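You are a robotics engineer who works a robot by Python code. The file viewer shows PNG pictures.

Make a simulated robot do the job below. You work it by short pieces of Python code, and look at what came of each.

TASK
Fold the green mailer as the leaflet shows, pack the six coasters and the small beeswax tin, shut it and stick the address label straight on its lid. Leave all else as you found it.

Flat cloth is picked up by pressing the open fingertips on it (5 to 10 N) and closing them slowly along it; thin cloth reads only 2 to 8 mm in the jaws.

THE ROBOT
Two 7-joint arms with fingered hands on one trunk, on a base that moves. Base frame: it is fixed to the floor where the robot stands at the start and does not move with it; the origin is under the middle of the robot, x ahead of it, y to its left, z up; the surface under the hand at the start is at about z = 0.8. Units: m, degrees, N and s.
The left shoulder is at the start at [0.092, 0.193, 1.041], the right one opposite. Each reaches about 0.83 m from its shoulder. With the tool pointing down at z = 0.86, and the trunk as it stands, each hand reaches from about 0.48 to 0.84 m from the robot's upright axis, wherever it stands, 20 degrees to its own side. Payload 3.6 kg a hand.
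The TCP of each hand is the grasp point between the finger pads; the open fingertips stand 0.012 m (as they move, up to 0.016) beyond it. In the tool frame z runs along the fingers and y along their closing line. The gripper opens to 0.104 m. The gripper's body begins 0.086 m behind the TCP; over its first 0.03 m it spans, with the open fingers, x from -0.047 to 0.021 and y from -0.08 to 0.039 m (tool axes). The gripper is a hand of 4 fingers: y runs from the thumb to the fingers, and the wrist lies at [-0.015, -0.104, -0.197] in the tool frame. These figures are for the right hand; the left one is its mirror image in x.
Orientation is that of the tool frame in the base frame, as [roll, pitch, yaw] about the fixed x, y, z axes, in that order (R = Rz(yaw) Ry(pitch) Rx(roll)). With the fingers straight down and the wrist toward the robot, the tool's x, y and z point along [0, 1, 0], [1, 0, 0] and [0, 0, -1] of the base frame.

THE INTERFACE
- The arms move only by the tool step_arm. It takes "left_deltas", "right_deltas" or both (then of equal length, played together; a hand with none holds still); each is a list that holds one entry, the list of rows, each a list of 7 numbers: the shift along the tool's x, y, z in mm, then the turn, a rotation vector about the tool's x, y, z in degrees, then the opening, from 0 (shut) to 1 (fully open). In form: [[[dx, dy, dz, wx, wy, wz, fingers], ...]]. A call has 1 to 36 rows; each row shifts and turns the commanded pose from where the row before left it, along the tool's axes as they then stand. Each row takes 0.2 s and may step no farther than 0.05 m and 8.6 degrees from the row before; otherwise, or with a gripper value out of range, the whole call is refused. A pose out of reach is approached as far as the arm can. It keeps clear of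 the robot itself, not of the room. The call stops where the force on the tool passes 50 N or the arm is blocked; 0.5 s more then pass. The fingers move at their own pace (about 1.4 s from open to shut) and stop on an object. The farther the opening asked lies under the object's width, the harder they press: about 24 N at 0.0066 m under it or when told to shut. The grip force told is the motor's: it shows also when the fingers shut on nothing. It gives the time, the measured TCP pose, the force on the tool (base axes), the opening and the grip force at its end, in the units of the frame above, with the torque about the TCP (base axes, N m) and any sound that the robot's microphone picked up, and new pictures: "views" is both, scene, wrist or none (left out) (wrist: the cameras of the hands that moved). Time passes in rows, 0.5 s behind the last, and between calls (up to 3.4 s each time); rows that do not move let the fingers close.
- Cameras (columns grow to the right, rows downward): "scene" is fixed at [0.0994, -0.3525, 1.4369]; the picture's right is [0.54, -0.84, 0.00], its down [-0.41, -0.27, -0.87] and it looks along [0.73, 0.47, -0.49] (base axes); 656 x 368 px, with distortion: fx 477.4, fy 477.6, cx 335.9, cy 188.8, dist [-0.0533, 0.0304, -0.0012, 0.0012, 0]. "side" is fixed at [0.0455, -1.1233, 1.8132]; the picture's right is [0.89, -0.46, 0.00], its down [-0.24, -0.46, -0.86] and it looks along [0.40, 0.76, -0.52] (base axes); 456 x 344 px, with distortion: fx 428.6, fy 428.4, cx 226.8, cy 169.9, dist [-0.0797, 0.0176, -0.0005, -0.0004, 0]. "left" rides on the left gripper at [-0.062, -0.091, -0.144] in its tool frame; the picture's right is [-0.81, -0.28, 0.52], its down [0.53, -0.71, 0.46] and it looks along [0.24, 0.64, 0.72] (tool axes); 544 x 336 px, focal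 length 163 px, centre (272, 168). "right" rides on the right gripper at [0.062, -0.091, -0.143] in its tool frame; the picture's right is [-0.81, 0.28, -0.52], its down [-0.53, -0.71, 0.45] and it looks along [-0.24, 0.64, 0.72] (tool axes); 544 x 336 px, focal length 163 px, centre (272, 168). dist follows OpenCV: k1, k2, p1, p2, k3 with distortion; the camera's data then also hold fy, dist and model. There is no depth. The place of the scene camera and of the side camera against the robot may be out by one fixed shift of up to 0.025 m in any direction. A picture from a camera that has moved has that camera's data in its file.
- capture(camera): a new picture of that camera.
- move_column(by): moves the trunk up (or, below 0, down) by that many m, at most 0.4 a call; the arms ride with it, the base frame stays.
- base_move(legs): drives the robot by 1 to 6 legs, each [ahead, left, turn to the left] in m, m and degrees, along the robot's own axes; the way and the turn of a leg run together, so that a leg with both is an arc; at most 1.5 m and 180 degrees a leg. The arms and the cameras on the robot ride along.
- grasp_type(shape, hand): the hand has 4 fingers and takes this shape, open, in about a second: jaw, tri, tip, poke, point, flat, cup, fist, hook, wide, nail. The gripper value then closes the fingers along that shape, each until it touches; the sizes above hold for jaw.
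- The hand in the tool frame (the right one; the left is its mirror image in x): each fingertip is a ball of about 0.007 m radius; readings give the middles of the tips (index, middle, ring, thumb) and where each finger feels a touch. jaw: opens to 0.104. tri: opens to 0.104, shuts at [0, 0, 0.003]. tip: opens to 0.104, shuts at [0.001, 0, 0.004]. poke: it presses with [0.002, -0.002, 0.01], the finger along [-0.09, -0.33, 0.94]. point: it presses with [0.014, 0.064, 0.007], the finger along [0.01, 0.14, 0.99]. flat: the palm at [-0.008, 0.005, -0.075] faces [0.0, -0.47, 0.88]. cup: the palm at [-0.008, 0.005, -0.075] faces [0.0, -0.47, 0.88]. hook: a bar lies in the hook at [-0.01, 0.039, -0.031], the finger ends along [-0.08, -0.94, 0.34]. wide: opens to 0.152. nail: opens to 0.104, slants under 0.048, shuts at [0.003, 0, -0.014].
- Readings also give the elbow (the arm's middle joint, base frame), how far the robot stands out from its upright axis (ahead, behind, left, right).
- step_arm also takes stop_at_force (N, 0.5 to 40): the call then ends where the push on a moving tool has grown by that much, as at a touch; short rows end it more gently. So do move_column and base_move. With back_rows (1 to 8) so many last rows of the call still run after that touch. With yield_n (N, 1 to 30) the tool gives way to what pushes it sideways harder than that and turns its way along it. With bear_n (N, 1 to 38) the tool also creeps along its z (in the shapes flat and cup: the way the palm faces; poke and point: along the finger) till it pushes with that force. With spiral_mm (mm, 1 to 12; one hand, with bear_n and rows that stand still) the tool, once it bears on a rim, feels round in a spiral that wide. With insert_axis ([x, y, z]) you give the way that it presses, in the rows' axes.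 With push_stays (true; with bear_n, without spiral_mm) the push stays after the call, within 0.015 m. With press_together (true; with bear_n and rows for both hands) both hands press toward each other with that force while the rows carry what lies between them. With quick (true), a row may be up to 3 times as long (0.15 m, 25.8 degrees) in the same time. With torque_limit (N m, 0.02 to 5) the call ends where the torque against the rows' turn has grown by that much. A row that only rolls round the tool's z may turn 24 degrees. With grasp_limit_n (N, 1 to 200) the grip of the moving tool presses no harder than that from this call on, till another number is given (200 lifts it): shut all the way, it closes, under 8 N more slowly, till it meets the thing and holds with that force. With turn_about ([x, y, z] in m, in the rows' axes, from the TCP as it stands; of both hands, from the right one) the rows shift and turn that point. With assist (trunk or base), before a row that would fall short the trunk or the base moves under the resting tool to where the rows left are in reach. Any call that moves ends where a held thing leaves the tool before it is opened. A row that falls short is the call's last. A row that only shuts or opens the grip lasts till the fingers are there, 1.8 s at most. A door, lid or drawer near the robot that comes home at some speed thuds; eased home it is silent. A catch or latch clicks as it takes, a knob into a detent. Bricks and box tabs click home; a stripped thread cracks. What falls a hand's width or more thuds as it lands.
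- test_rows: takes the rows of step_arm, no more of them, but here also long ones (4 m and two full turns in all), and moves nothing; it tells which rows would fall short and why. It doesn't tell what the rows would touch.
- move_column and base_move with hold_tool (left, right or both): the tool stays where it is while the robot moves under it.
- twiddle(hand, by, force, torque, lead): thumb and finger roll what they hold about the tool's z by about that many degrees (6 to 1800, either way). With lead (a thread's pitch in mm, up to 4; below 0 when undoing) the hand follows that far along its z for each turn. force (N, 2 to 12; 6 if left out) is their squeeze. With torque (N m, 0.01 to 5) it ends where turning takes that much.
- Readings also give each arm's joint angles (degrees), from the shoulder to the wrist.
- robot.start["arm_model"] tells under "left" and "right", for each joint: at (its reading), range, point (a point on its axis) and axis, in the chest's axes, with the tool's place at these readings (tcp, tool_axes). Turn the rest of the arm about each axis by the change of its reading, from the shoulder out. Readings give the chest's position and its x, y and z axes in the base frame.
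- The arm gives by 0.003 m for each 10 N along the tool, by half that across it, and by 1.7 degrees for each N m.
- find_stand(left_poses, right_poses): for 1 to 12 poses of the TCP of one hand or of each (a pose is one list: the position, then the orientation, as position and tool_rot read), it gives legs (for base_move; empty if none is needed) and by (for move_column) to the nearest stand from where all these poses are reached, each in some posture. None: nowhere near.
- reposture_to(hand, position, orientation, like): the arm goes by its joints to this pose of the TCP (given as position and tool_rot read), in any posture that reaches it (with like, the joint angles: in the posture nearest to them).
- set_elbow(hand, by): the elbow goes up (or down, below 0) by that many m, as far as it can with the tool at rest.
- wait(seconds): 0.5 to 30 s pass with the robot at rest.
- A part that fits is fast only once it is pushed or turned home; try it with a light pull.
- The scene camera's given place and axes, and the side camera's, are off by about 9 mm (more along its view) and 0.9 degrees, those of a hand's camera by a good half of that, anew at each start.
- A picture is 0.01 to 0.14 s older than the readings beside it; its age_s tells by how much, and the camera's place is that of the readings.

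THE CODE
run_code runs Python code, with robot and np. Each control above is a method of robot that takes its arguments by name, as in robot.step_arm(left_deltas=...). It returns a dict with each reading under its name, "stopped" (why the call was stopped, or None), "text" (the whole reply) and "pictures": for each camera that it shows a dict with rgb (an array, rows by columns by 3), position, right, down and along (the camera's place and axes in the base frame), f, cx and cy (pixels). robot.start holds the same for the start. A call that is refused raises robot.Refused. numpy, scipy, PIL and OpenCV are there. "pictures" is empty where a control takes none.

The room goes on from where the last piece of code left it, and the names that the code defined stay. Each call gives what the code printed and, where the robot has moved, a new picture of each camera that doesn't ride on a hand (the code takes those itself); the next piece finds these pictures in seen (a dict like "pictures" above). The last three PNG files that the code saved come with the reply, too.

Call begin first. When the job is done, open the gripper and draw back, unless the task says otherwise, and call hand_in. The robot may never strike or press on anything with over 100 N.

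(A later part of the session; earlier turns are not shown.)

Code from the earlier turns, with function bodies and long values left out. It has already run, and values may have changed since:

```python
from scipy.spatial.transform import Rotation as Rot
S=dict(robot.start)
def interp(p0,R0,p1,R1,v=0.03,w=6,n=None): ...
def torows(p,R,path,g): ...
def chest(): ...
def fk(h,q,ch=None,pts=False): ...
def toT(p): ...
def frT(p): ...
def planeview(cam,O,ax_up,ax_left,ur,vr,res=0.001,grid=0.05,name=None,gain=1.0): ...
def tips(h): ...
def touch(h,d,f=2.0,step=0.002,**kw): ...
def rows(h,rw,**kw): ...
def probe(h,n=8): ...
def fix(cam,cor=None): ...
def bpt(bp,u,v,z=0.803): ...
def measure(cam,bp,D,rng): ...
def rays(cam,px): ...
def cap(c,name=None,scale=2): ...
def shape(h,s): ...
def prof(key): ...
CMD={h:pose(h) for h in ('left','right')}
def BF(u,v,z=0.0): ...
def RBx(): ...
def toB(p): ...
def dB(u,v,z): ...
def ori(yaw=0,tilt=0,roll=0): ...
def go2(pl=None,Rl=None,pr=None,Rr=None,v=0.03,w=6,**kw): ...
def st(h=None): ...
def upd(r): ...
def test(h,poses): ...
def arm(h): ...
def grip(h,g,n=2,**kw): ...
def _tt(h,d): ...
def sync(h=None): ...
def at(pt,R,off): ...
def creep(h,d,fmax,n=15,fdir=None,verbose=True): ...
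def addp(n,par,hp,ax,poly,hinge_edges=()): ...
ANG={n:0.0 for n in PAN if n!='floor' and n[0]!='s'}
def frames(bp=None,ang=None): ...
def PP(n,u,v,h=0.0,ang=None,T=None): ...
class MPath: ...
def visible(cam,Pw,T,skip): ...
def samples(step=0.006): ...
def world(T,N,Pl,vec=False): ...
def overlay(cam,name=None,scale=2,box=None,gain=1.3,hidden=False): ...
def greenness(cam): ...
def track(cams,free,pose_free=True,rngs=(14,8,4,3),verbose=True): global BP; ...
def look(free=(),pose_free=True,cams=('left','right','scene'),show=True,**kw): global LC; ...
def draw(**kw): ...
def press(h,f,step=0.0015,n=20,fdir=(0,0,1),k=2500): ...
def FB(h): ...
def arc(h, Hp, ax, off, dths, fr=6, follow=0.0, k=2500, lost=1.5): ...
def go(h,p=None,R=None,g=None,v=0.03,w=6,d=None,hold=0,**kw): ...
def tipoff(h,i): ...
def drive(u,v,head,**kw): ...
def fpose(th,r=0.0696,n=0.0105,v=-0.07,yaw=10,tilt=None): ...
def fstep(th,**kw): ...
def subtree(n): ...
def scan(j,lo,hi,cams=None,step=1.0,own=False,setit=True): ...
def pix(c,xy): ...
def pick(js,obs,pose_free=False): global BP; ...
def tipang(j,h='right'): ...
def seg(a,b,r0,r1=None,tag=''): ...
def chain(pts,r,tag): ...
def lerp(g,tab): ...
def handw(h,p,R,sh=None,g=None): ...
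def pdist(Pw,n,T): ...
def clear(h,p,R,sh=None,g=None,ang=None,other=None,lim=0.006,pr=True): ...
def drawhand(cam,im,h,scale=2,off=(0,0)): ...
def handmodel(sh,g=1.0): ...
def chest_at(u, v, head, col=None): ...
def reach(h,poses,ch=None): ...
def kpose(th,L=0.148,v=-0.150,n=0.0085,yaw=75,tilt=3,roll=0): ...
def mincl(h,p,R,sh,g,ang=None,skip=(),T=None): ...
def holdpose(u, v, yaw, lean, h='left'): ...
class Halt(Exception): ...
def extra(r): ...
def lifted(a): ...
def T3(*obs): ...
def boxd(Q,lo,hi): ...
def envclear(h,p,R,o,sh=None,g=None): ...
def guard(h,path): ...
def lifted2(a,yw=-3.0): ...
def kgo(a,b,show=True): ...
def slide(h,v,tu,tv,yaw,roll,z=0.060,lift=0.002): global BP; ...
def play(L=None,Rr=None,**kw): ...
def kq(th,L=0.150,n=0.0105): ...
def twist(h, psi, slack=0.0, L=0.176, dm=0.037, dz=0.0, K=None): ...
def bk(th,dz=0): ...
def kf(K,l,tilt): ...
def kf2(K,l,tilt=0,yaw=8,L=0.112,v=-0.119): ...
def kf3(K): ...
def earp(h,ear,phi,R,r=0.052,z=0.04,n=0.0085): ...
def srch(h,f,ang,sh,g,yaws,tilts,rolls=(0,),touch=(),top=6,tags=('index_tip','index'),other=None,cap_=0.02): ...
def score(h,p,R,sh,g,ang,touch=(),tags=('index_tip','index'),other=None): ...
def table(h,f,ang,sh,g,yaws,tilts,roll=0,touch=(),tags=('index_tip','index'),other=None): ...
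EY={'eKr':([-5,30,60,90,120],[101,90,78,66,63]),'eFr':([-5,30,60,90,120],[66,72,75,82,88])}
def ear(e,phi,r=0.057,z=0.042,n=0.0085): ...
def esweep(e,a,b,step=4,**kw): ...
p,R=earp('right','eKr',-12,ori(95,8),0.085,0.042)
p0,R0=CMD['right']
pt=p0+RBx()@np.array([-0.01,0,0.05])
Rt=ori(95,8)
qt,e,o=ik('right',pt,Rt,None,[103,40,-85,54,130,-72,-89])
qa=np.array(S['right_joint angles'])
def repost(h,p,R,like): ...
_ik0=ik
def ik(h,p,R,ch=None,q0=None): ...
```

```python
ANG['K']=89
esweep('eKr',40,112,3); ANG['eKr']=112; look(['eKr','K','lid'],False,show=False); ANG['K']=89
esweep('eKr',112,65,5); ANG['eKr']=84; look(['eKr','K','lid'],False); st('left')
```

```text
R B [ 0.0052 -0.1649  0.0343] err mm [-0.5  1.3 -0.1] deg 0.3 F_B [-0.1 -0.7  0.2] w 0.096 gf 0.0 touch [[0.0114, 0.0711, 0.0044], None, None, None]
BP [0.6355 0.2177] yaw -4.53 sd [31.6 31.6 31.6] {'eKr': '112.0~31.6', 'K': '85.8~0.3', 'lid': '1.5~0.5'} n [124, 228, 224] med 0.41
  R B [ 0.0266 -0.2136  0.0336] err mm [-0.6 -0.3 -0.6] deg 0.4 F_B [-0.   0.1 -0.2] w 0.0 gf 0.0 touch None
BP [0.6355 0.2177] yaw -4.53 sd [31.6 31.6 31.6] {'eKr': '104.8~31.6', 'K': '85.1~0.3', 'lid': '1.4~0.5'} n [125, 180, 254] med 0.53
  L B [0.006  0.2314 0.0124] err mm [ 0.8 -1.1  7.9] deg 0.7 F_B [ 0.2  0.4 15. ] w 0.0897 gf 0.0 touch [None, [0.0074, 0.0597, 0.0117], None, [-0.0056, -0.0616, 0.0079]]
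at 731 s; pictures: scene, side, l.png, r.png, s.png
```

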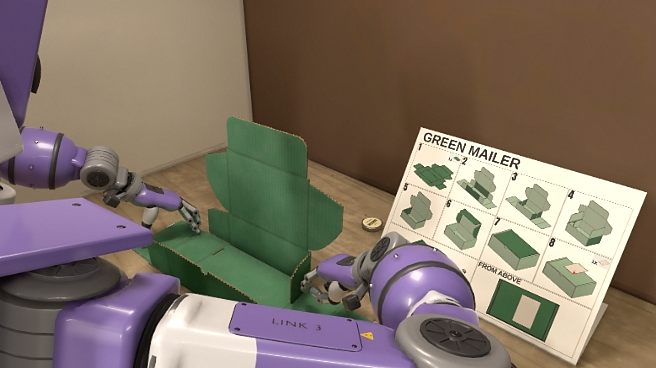

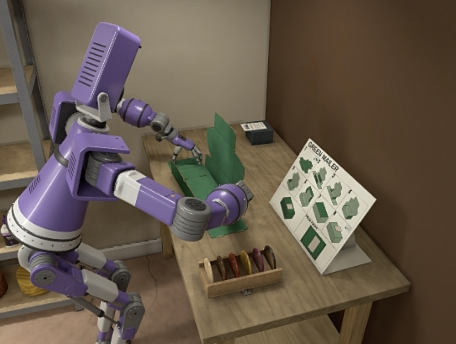

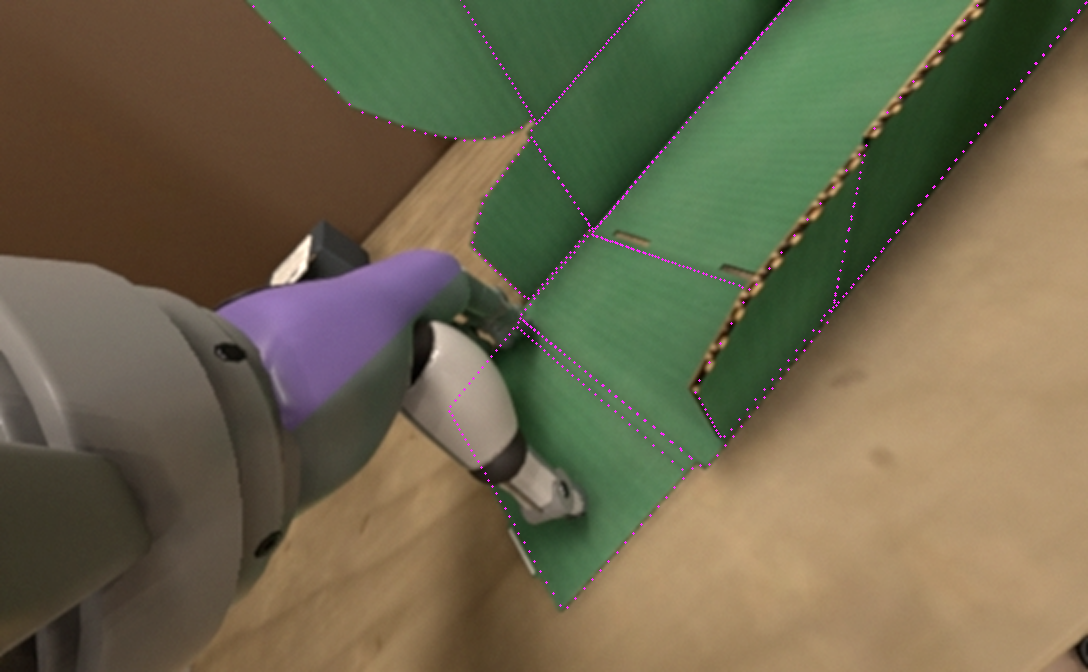

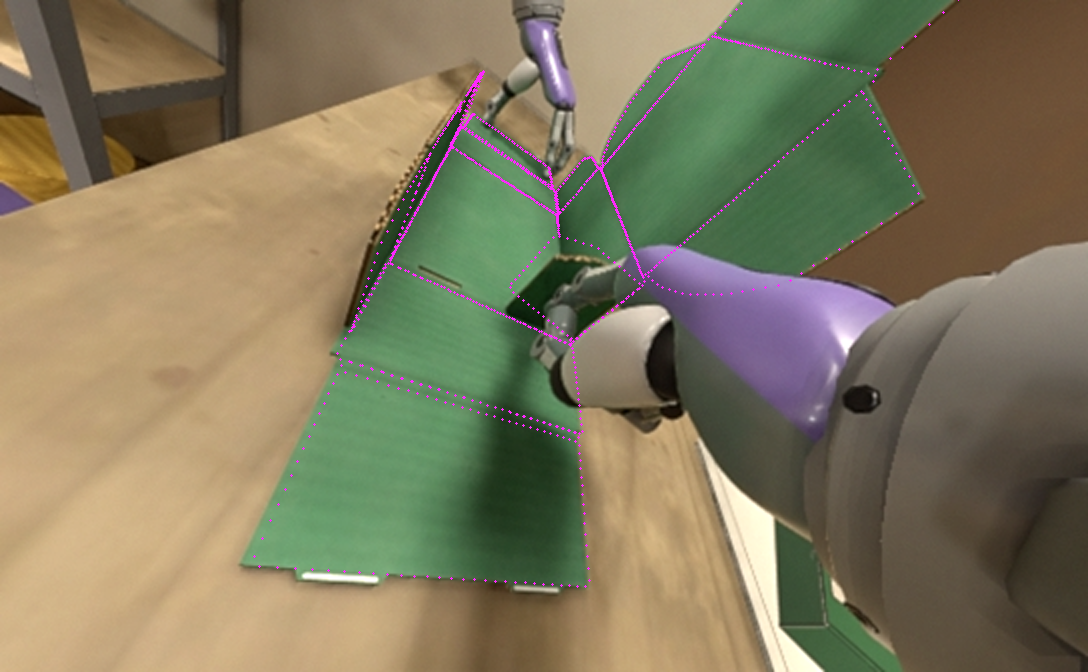

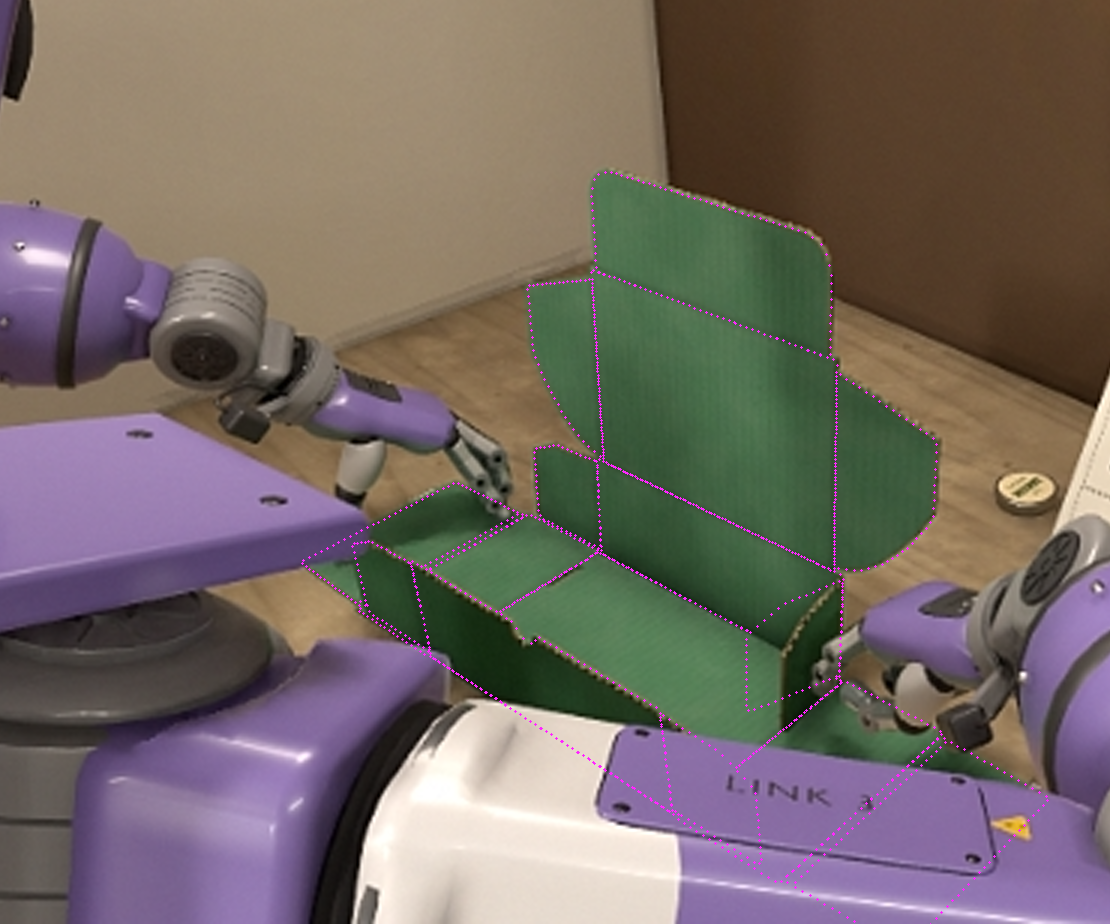

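```python
ANG['eKr']=80
pick(['eKr'],[('scene',(783,655),'eKr',0.139,-0.189),('right',(555,257),'eKr',0.139,-0.189),('right',(506,312),'eKr',0.082,-0.189)],False); print(ANG['eKr'])
```

```text
{'eKr': 79.9} res [-0.3  0.3  0.5  0.5 -0.3 -0.5]
79.93903904685651
at 731 s; pictures: none, as the robot has not moved
```

```python
ANG['K']=87
esweep('eKr',65,120,4); esweep('eKr',120,65,5); ANG['eKr']=87
# retreat, then go round the outside of the front ear
Rf=ori(66,10); pf,_=ear('eFr',-12,r=0.10)
go('right',d=RBx()@np.array([-0.01,-0.07,0.0]),v=0.02)
go('right',CMD['right'][0]*0.5+pf*0.5+[0,0,0.02],Rf,v=0.02)
look(['K','lid'],False)
p0,R0=CMD['right']
for q in interp(p0,R0,pf,Rf,0.015,6): clear('right',q[0],q[1],lim=0.015)
reach('right',[(pf,Rf),ear('eFr',-10)])
```

```text
R B [ 0.0088 -0.1571  0.0359] err mm [ 0.   1.2 -0.3] deg 0.1 F_B [-0.1 -0.9  0.2] w 0.0 gf 0.1 touch [[0.0094, 0.0699, 0.005], None, None, None]
  R B [ 0.028  -0.2121  0.0347] err mm [-0.8  1.1 -1.2] deg 0.1 F_B [ 0.2  0.  -0.2] w 0.096 gf 0.1 touch None
BP [0.6355 0.2177] yaw -4.53 sd [31.6 31.6 31.6] {'K': '83.1~0.4', 'lid': '1.8~0.6'} n [125, 327, 342] med 0.44
    
    
    
    
    
    r [ 93.  92. -97. 130. 104. -23. -46.] err 0.0 elbT [ 0.29 -0.28  1.14] wrT [ 0.47 -0.1   1.01]
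    r [ 94.  85. -96. 132.  85. -23. -24.] err 0.0 elbT [ 0.32 -0.27  1.13] wrT [ 0.47 -0.05  1.01]
at 744 s; pictures: scene, side, l.png, r.png, s.png
```

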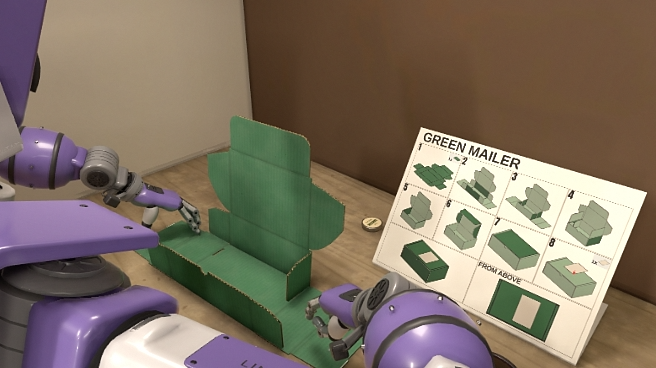

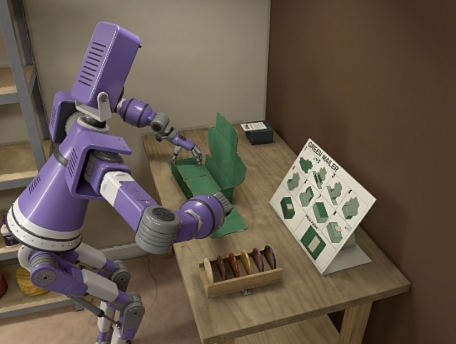

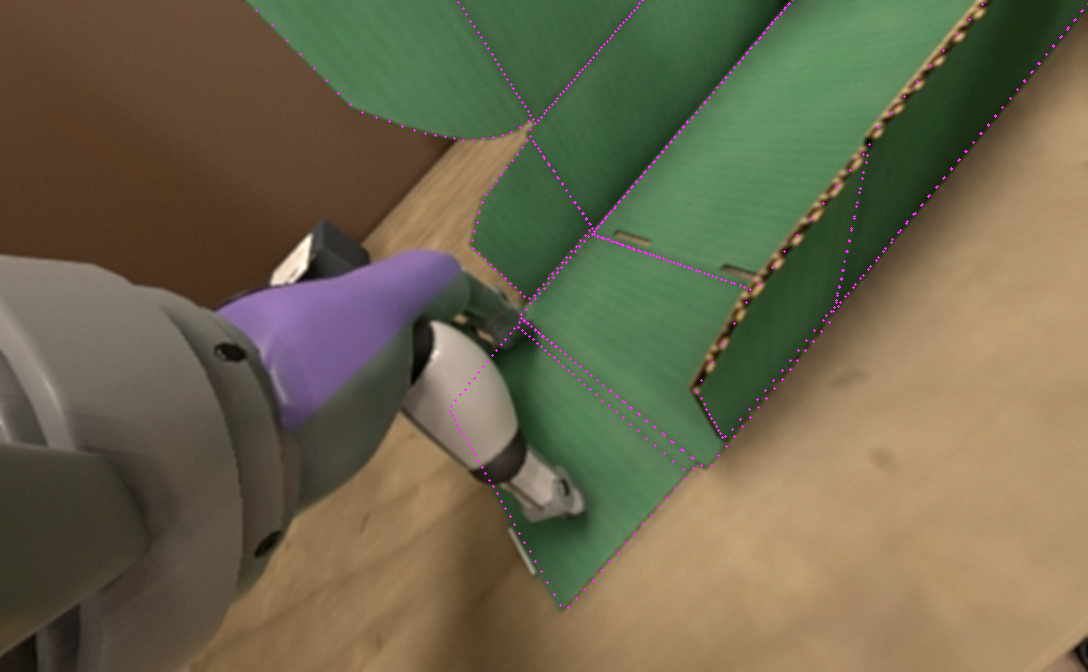

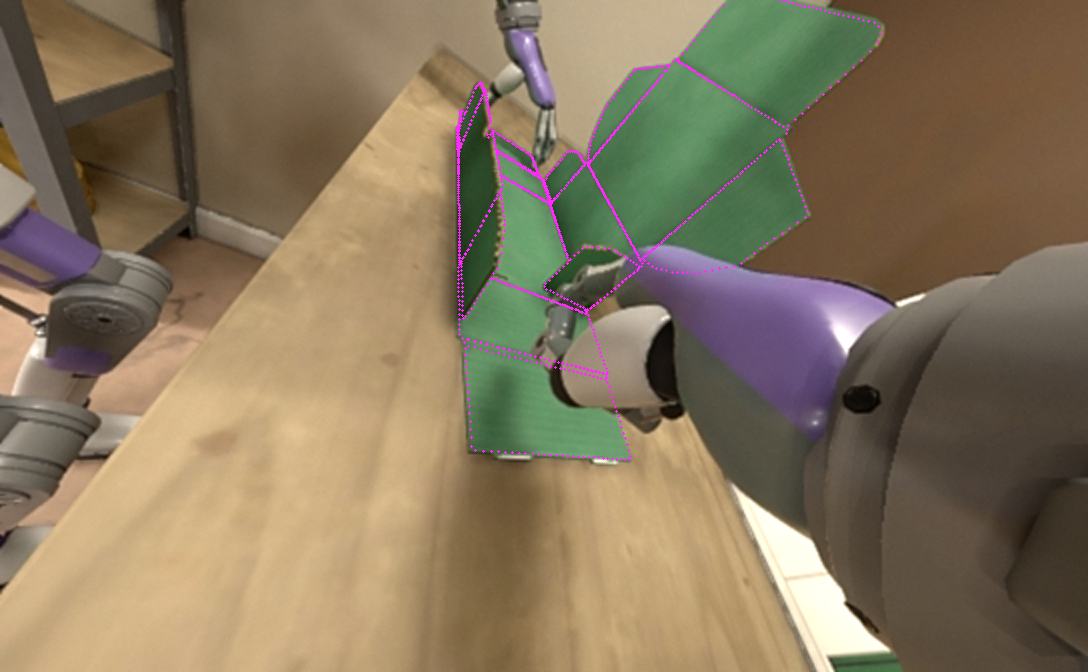

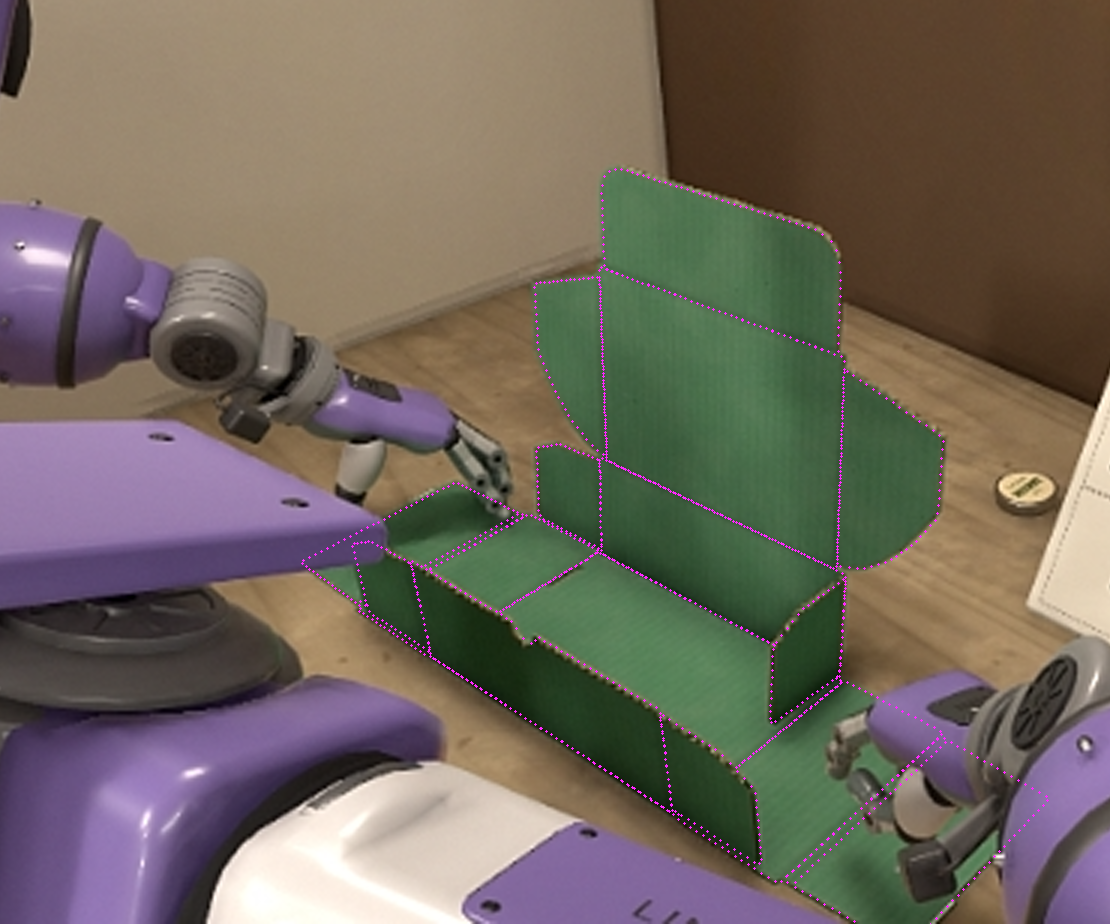

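```python
go('right',pf,Rf,v=0.015); go('right',*ear('eFr',-10,z=0.036),v=0.012,hold=1); st('right')
esweep('eFr',-10,60,3.5,z=0.036); esweep('eFr',60,118,3.5,z=0.036); esweep('eFr',118,65,5,z=0.036); ANG['eFr']=87
go('right',d=RBx()@np.array([0.02,-0.07,0.03]),v=0.02)
look(['K','lid','F'],False); st()
```

```text
R B [-0.1081 -0.2343  0.027 ] err mm [-0.1  0.6 -0.2] deg 0.4 F_B [-0.7 -1.  -0.5] w 0.096 gf 0.1 touch None
  R B [-0.0339 -0.2177  0.028 ] err mm [ 0.7 -0.5  0.2] deg 0.2 F_B [-0.7 -0.9 -0.6] w 0.0001 gf 0.0 touch [[0.0099, 0.0685, 0.0046], None, None, None]
  R B [-0.0111 -0.1611  0.0283] err mm [0.2 0.2 0.4] deg 0.2 F_B [-0.2 -1.1 -0.1] w 0.096 gf 0.1 touch [[0.0181, 0.068, 0.0055], None, None, None]
  R B [-0.0306 -0.2127  0.0278] err mm [-0.2  0.6 -0. ] deg 0.4 F_B [0.3 0.1 0.4] w 0.096 gf 0.1 touch None
BP [0.6355 0.2177] yaw -4.53 sd [31.6 31.6 31.6] {'K': '82.9~0.4', 'lid': '2.2~0.6', 'F': '117.1~2.9'} n [119, 263, 316] med 0.63
  L B [0.0061 0.2312 0.0124] err mm [ 0.9 -1.3  7.9] deg 0.5 F_B [-0.1 -1.1 15.4] w 0.0906 gf 0.0 touch [None, [0.0095, 0.0591, 0.0117], None, [-0.0031, -0.0624, 0.0078]]
  R B [-0.0107 -0.2838  0.059 ] err mm [-0.4 -0.5  1.2] deg 0.4 F_B [ 0.3  0.5 -0.5] w 0.096 gf 0.0 touch None
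at 764 s; pictures: scene, side, l.png, r.png, s.png
```

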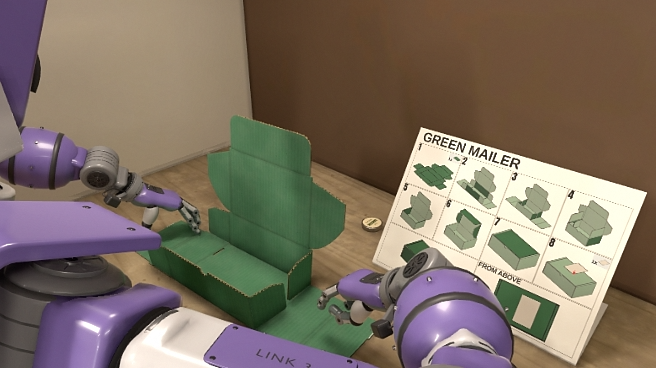

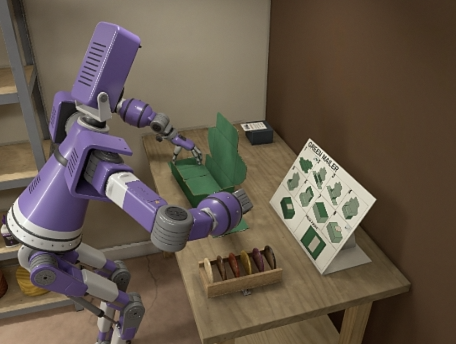

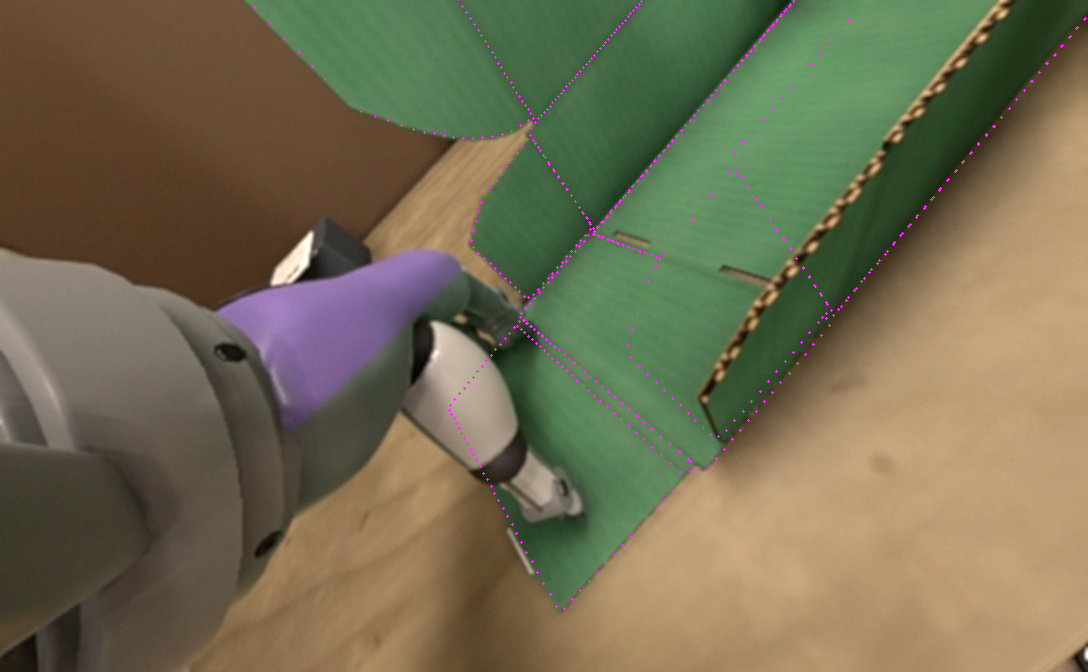

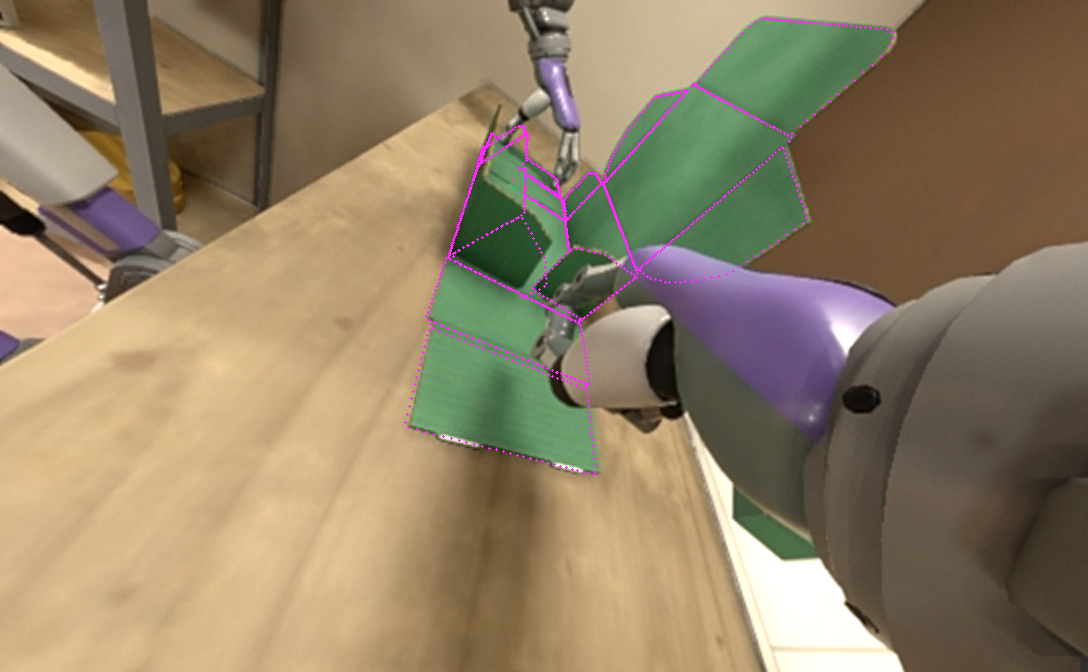

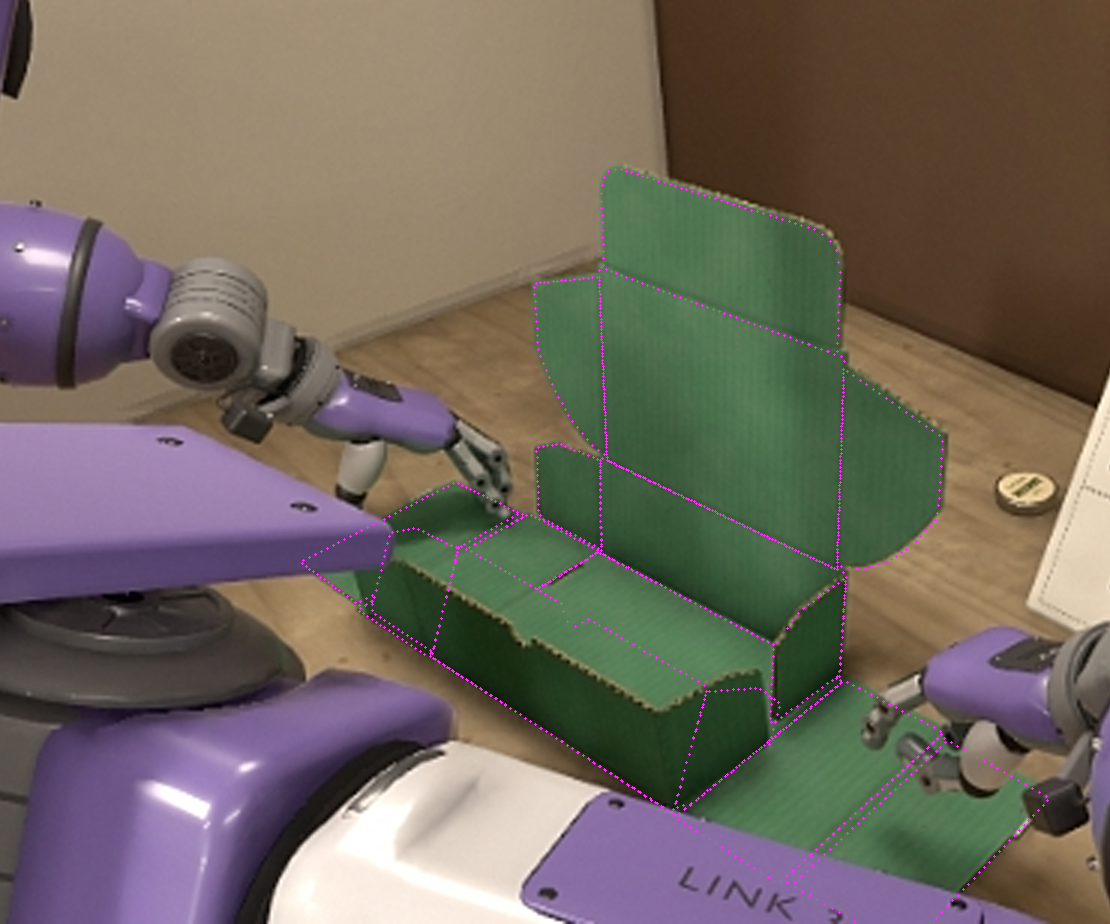

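```python
ANG['F']=87
pick(['F','eFr'],[('left',(704,400),'eFl',-0.139,0.189),('scene',(657,712),'F',-0.1573,-0.117),('scene',(760,671),'eFr',-0.139,-0.189),('right',(551,243),'eFr',-0.139,-0.189),('right',(521,287),'eFr',-0.082,-0.189),('right',(481,175),'F',-0.1573,-0.117)],False)
draw()
```

```text
{'F': 86.5, 'eFr': 82.0} res [-0.7  0.8 -1.1  0.5 -1.2  0.8 -0.2 -0.3 -0.5  0.8  0.9  0.1]
at 764 s; pictures: l.png, r.png, s.png
```

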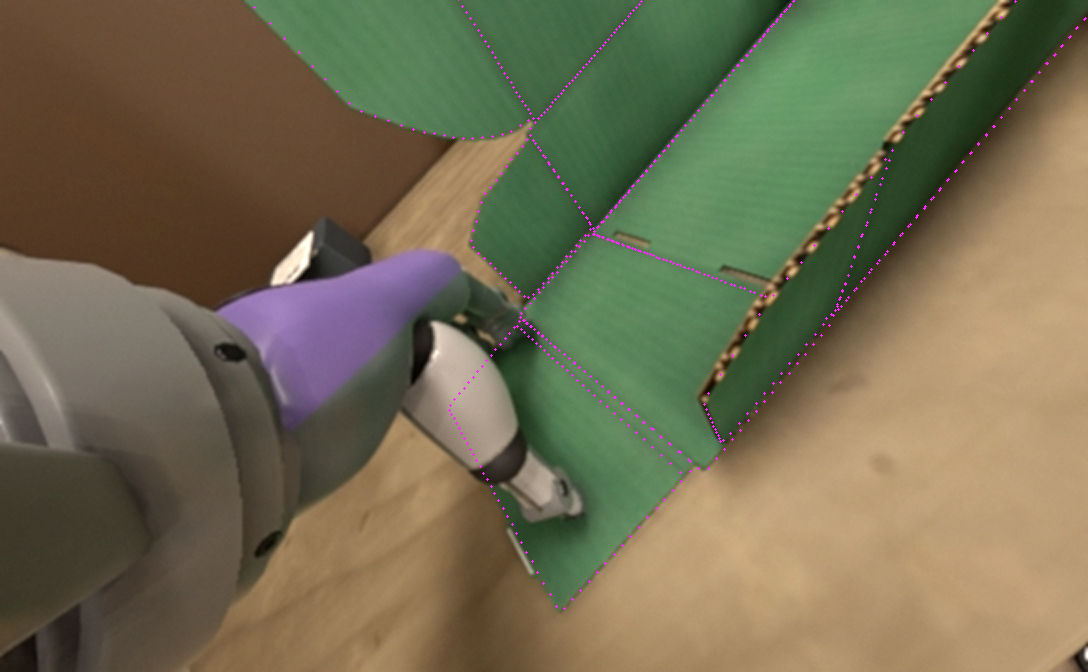

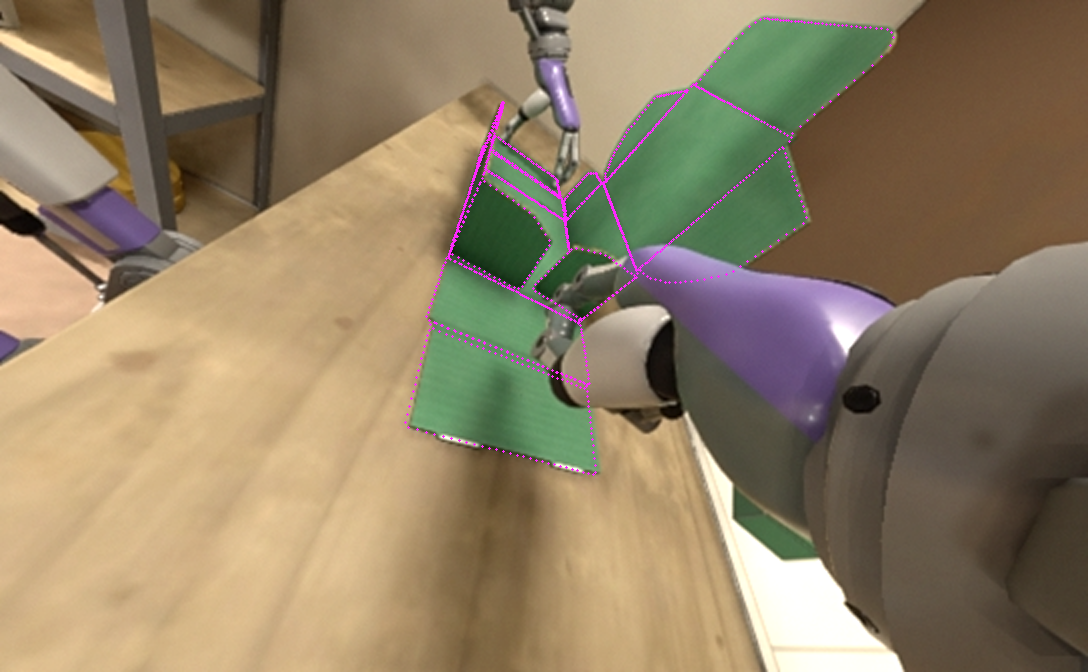

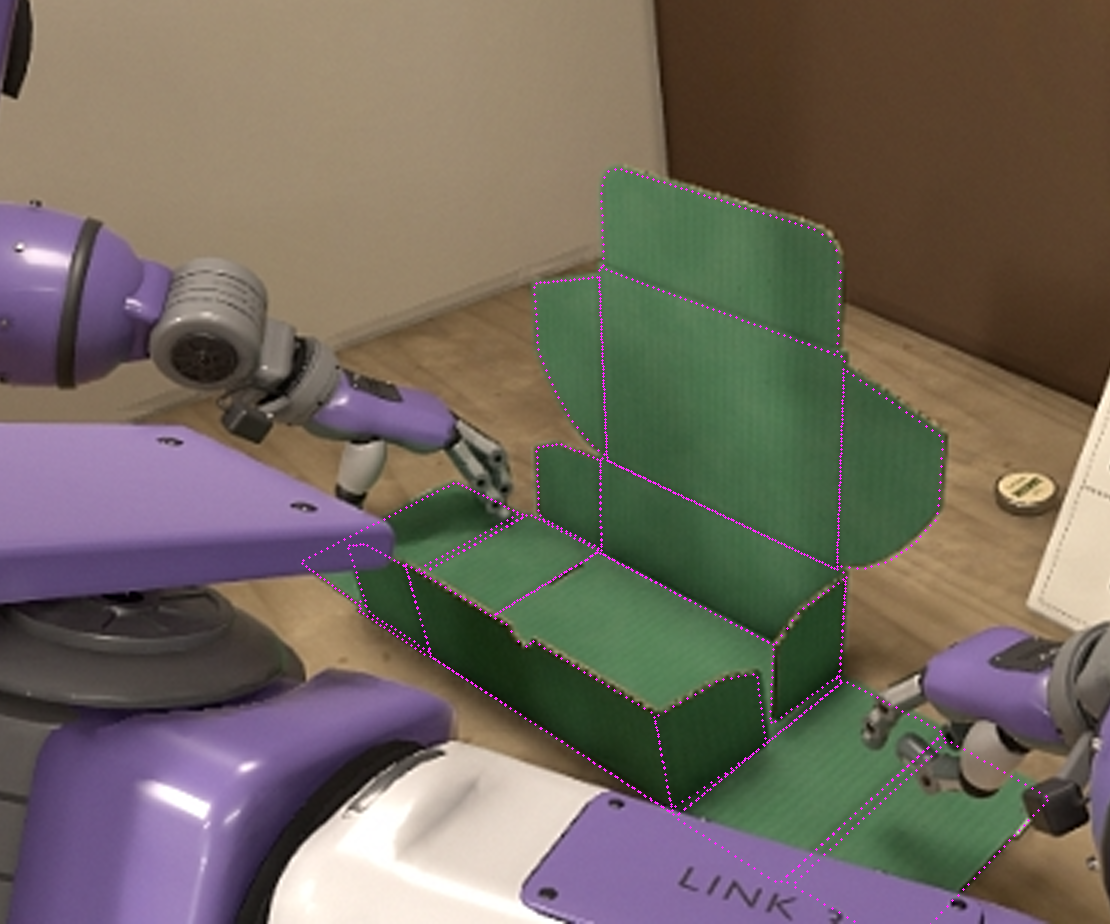

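```python
EY['eKl']=([-5,30,60,90,120],[-97,-88,-78,-66,-63]); EY['eFl']=([-5,30,60,90,120],[-66,-72,-75,-82,-88])
def rep(h,poses,ch,sh=None,g=None):
    q=None; s=''
    for p,R in poses:
        q,e,o=ik(h,p,R,ch,q); ec=envclear(h,p,R,o,sh,g); m=min(ec,key=ec.get); el=toT(o[3])
        s+='\n     %s e%.0f elb(%.2f,%.2f,%.2f) %s %.2f'%(q.round(0).astype(int),e,*el,m,ec[m])
    return s
PL=[ear('eKl',-12,r=0.085),ear('eKl',60),ear('eKl',120),ear('eFl',-12,r=0.09),ear('eFl',60),ear('eFl',120)]
for u,v,hd in [(0.117,0.2,0),(0.117,0.3,0),(0.12,0.36,-10),(0.15,0.33,-15)]:
    ch=chest_at(u,v,hd); print(u,v,hd,rep('left',PL,ch,'point',1),rep('right',[holdpose(0,-0.235,20,0,'right')],ch,'jaw',0.95))
```

```text
0.117 0.2 0 
     [ 106   28  -89   15  133  -86 -118] e42 elb(0.41,0.57,1.09) wall 0.14
     [101  56 -87  71 134 -64 -86] e0 elb(0.30,0.67,1.09) wall 0.18
     [100  64 -89  97 119 -40 -57] e0 elb(0.26,0.69,1.10) wall 0.17
     [ 96  89 -94 106 136 -45 -85] e0 elb(0.13,0.71,1.14) wall 0.15
     [ 99  71 -90  93 132 -53 -81] e0 elb(0.23,0.70,1.11) wall 0.16
     [100  59 -88  87 130 -61 -83] e0 elb(0.28,0.68,1.09) wall 0.18 
     [ 96  66 -93 124  35 -53  61] e0 elb(0.41,-0.22,1.09) rack 0.08
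0.117 0.3 0 
     [ 105   19  -86   15  132  -89 -111] e22 elb(0.43,0.63,1.08) wall 0.14
     [101  53 -88  86 124 -51 -70] e0 elb(0.31,0.77,1.09) wall 0.10
     [ 99  56 -90 106  95 -34 -28] e0 elb(0.30,0.77,1.08) wall 0.09
     [ 95  85 -95 122 116 -32 -61] e0 elb(0.15,0.81,1.13) wall 0.05
     [ 98  66 -90 107 117 -41 -61] e0 elb(0.25,0.80,1.10) wall 0.07
     [100  52 -89  97 120 -50 -67] e0 elb(0.31,0.76,1.08) wall 0.10 
     [ 96  82 -94 122  45 -39  45] e0 elb(0.34,-0.16,1.12) rack 0.10
0.12 0.36 -10 
     [102  43 -86  51 134 -75 -96] e0 elb(0.43,0.74,1.08) wall 0.12
     [ 99  65 -90 101 119 -41 -59] e0 elb(0.34,0.82,1.10) wall 0.04
     [ 98  64 -91 117  75 -29  -4] e0 elb(0.34,0.82,1.09) wall 0.04
     [ 92  95 -98 134  98 -21 -42] e0 elb(0.19,0.87,1.15) wall -0.00
     [ 97  76 -93 119 106 -31 -46] e0 elb(0.29,0.85,1.11) wall 0.02
     [ 98  62 -90 109 112 -40 -54] e0 elb(0.36,0.81,1.09) wall 0.05 
     [ 97  74 -92 112  59 -37  25] e0 elb(0.30,-0.12,1.11) rack 0.11
0.15 0.33 -15 
     [100  59 -88  65 137 -72 -97] e0 elb(0.43,0.75,1.09) wall 0.11
     [ 98  80 -92 108 125 -38 -66] e0 elb(0.34,0.81,1.12) wall 0.05
     [ 96  80 -94 125  77 -24  -8] e0 elb(0.34,0.81,1.12) wall 0.06
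     [  87  109 -102  135  126  -18  -76] e0 elb(0.20,0.82,1.19) wall 0.04
     [ 95  91 -95 124 116 -29 -59] e0 elb(0.29,0.82,1.14) wall 0.04
     [ 97  77 -92 118 116 -37 -61] e0 elb(0.36,0.80,1.11) wall 0.06 
     [ 97  67 -92 118  51 -42  34] e0 elb(0.32,-0.15,1.10) rack 0.10
at 764 s; pictures: none, as the robot has not moved
```

```python
for u,v,hd in [(0.13,0.28,-8),(0.14,0.29,-10)]:
    ch=chest_at(u,v,hd); print(u,v,hd,rep('left',PL,ch,'point',1),rep('right',[holdpose(0,-0.235,20,0,'right')],ch,'jaw',0.95))
sync(); go('left',d=[0,0,0.02],v=0.005); go('left',BF(-0.01,0.27,0.10),ori(-45,0),v=0.02); arm('left')
go('right',BF(-0.01,-0.26,0.11),ori(30,0),v=0.02); shape('right','jaw'); shape('left','point')
drive(0.135,0.285,-10,hold_tool='both'); st(); arm('left'); arm('right')
look(['K','lid','dr'],True)
```

```text
0.13 0.28 -8 
     [ 102   39  -86   32  135  -88 -108] e0 elb(0.44,0.66,1.08) wall 0.14
     [ 99  69 -89  93 129 -49 -74] e0 elb(0.32,0.76,1.11) wall 0.10
     [ 98  72 -91 113  99 -29 -33] e0 elb(0.30,0.77,1.11) wall 0.10
     [ 92 100 -98 124 130 -30 -78] e0 elb(0.16,0.79,1.16) wall 0.08
     [ 97  82 -93 112 124 -39 -69] e0 elb(0.25,0.78,1.12) wall 0.08
     [ 98  68 -90 105 123 -47 -71] e0 elb(0.32,0.76,1.10) wall 0.11 
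     [ 97  68 -92 121  44 -45  46] e0 elb(0.35,-0.18,1.10) rack 0.09
0.14 0.29 -10 
     [ 101   48  -86   46  136  -82 -104] e0 elb(0.43,0.69,1.08) wall 0.14
     [ 99  74 -90  98 129 -46 -73] e0 elb(0.32,0.77,1.11) wall 0.09
     [ 97  76 -92 117  95 -27 -28] e0 elb(0.31,0.78,1.11) wall 0.09
     [ 91 104 -99 127 130 -27 -79] e0 elb(0.17,0.79,1.17) wall 0.07
     [ 96  86 -94 116 123 -36 -68] e0 elb(0.26,0.79,1.13) wall 0.07
     [ 98  72 -91 109 122 -44 -69] e0 elb(0.33,0.77,1.11) wall 0.09 
     [ 97  68 -92 121  44 -45  44] e0 elb(0.35,-0.18,1.10) rack 0.09
  left q [107.1, 77.3, -85.9, 101.3, 105.5, -50.4, -33.9] elbowT [0.198 0.71  1.137]
robot T [0.1361 0.2869] -10.2
  L B [-0.0098  0.2674  0.0995] err mm [-0.4 -1.  -0.2] deg 0.0 F_B [-0.7 -0.3  0.3] w 0.0002 gf 0.0 touch None
  R B [-0.0107 -0.2599  0.1103] err mm [ 0.4  1.1 -0. ] deg 0.2 F_B [-1.   0.1 -0.3] w 0.0968 gf 0.0 touch None
  left q [106.1, 92.4, -88.9, 122.3, 92.0, -43.1, -13.1] elbowT [0.221 0.787 1.15 ]
  right q [102.8, 74.4, -81.1, 122.9, 72.7, -51.0, 16.7] elbowT [ 0.312 -0.2    1.127]
BP [0.6368 0.2184] yaw -4.23 sd [0.1 0.3 0.1] {'K': '83.2~0.5', 'lid': '1.2~0.7', 'dr': '-12.0~1.4'} n [251, 252, 296] med 0.45
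at 779 s; pictures: scene, side, l.png, r.png, s.png
```

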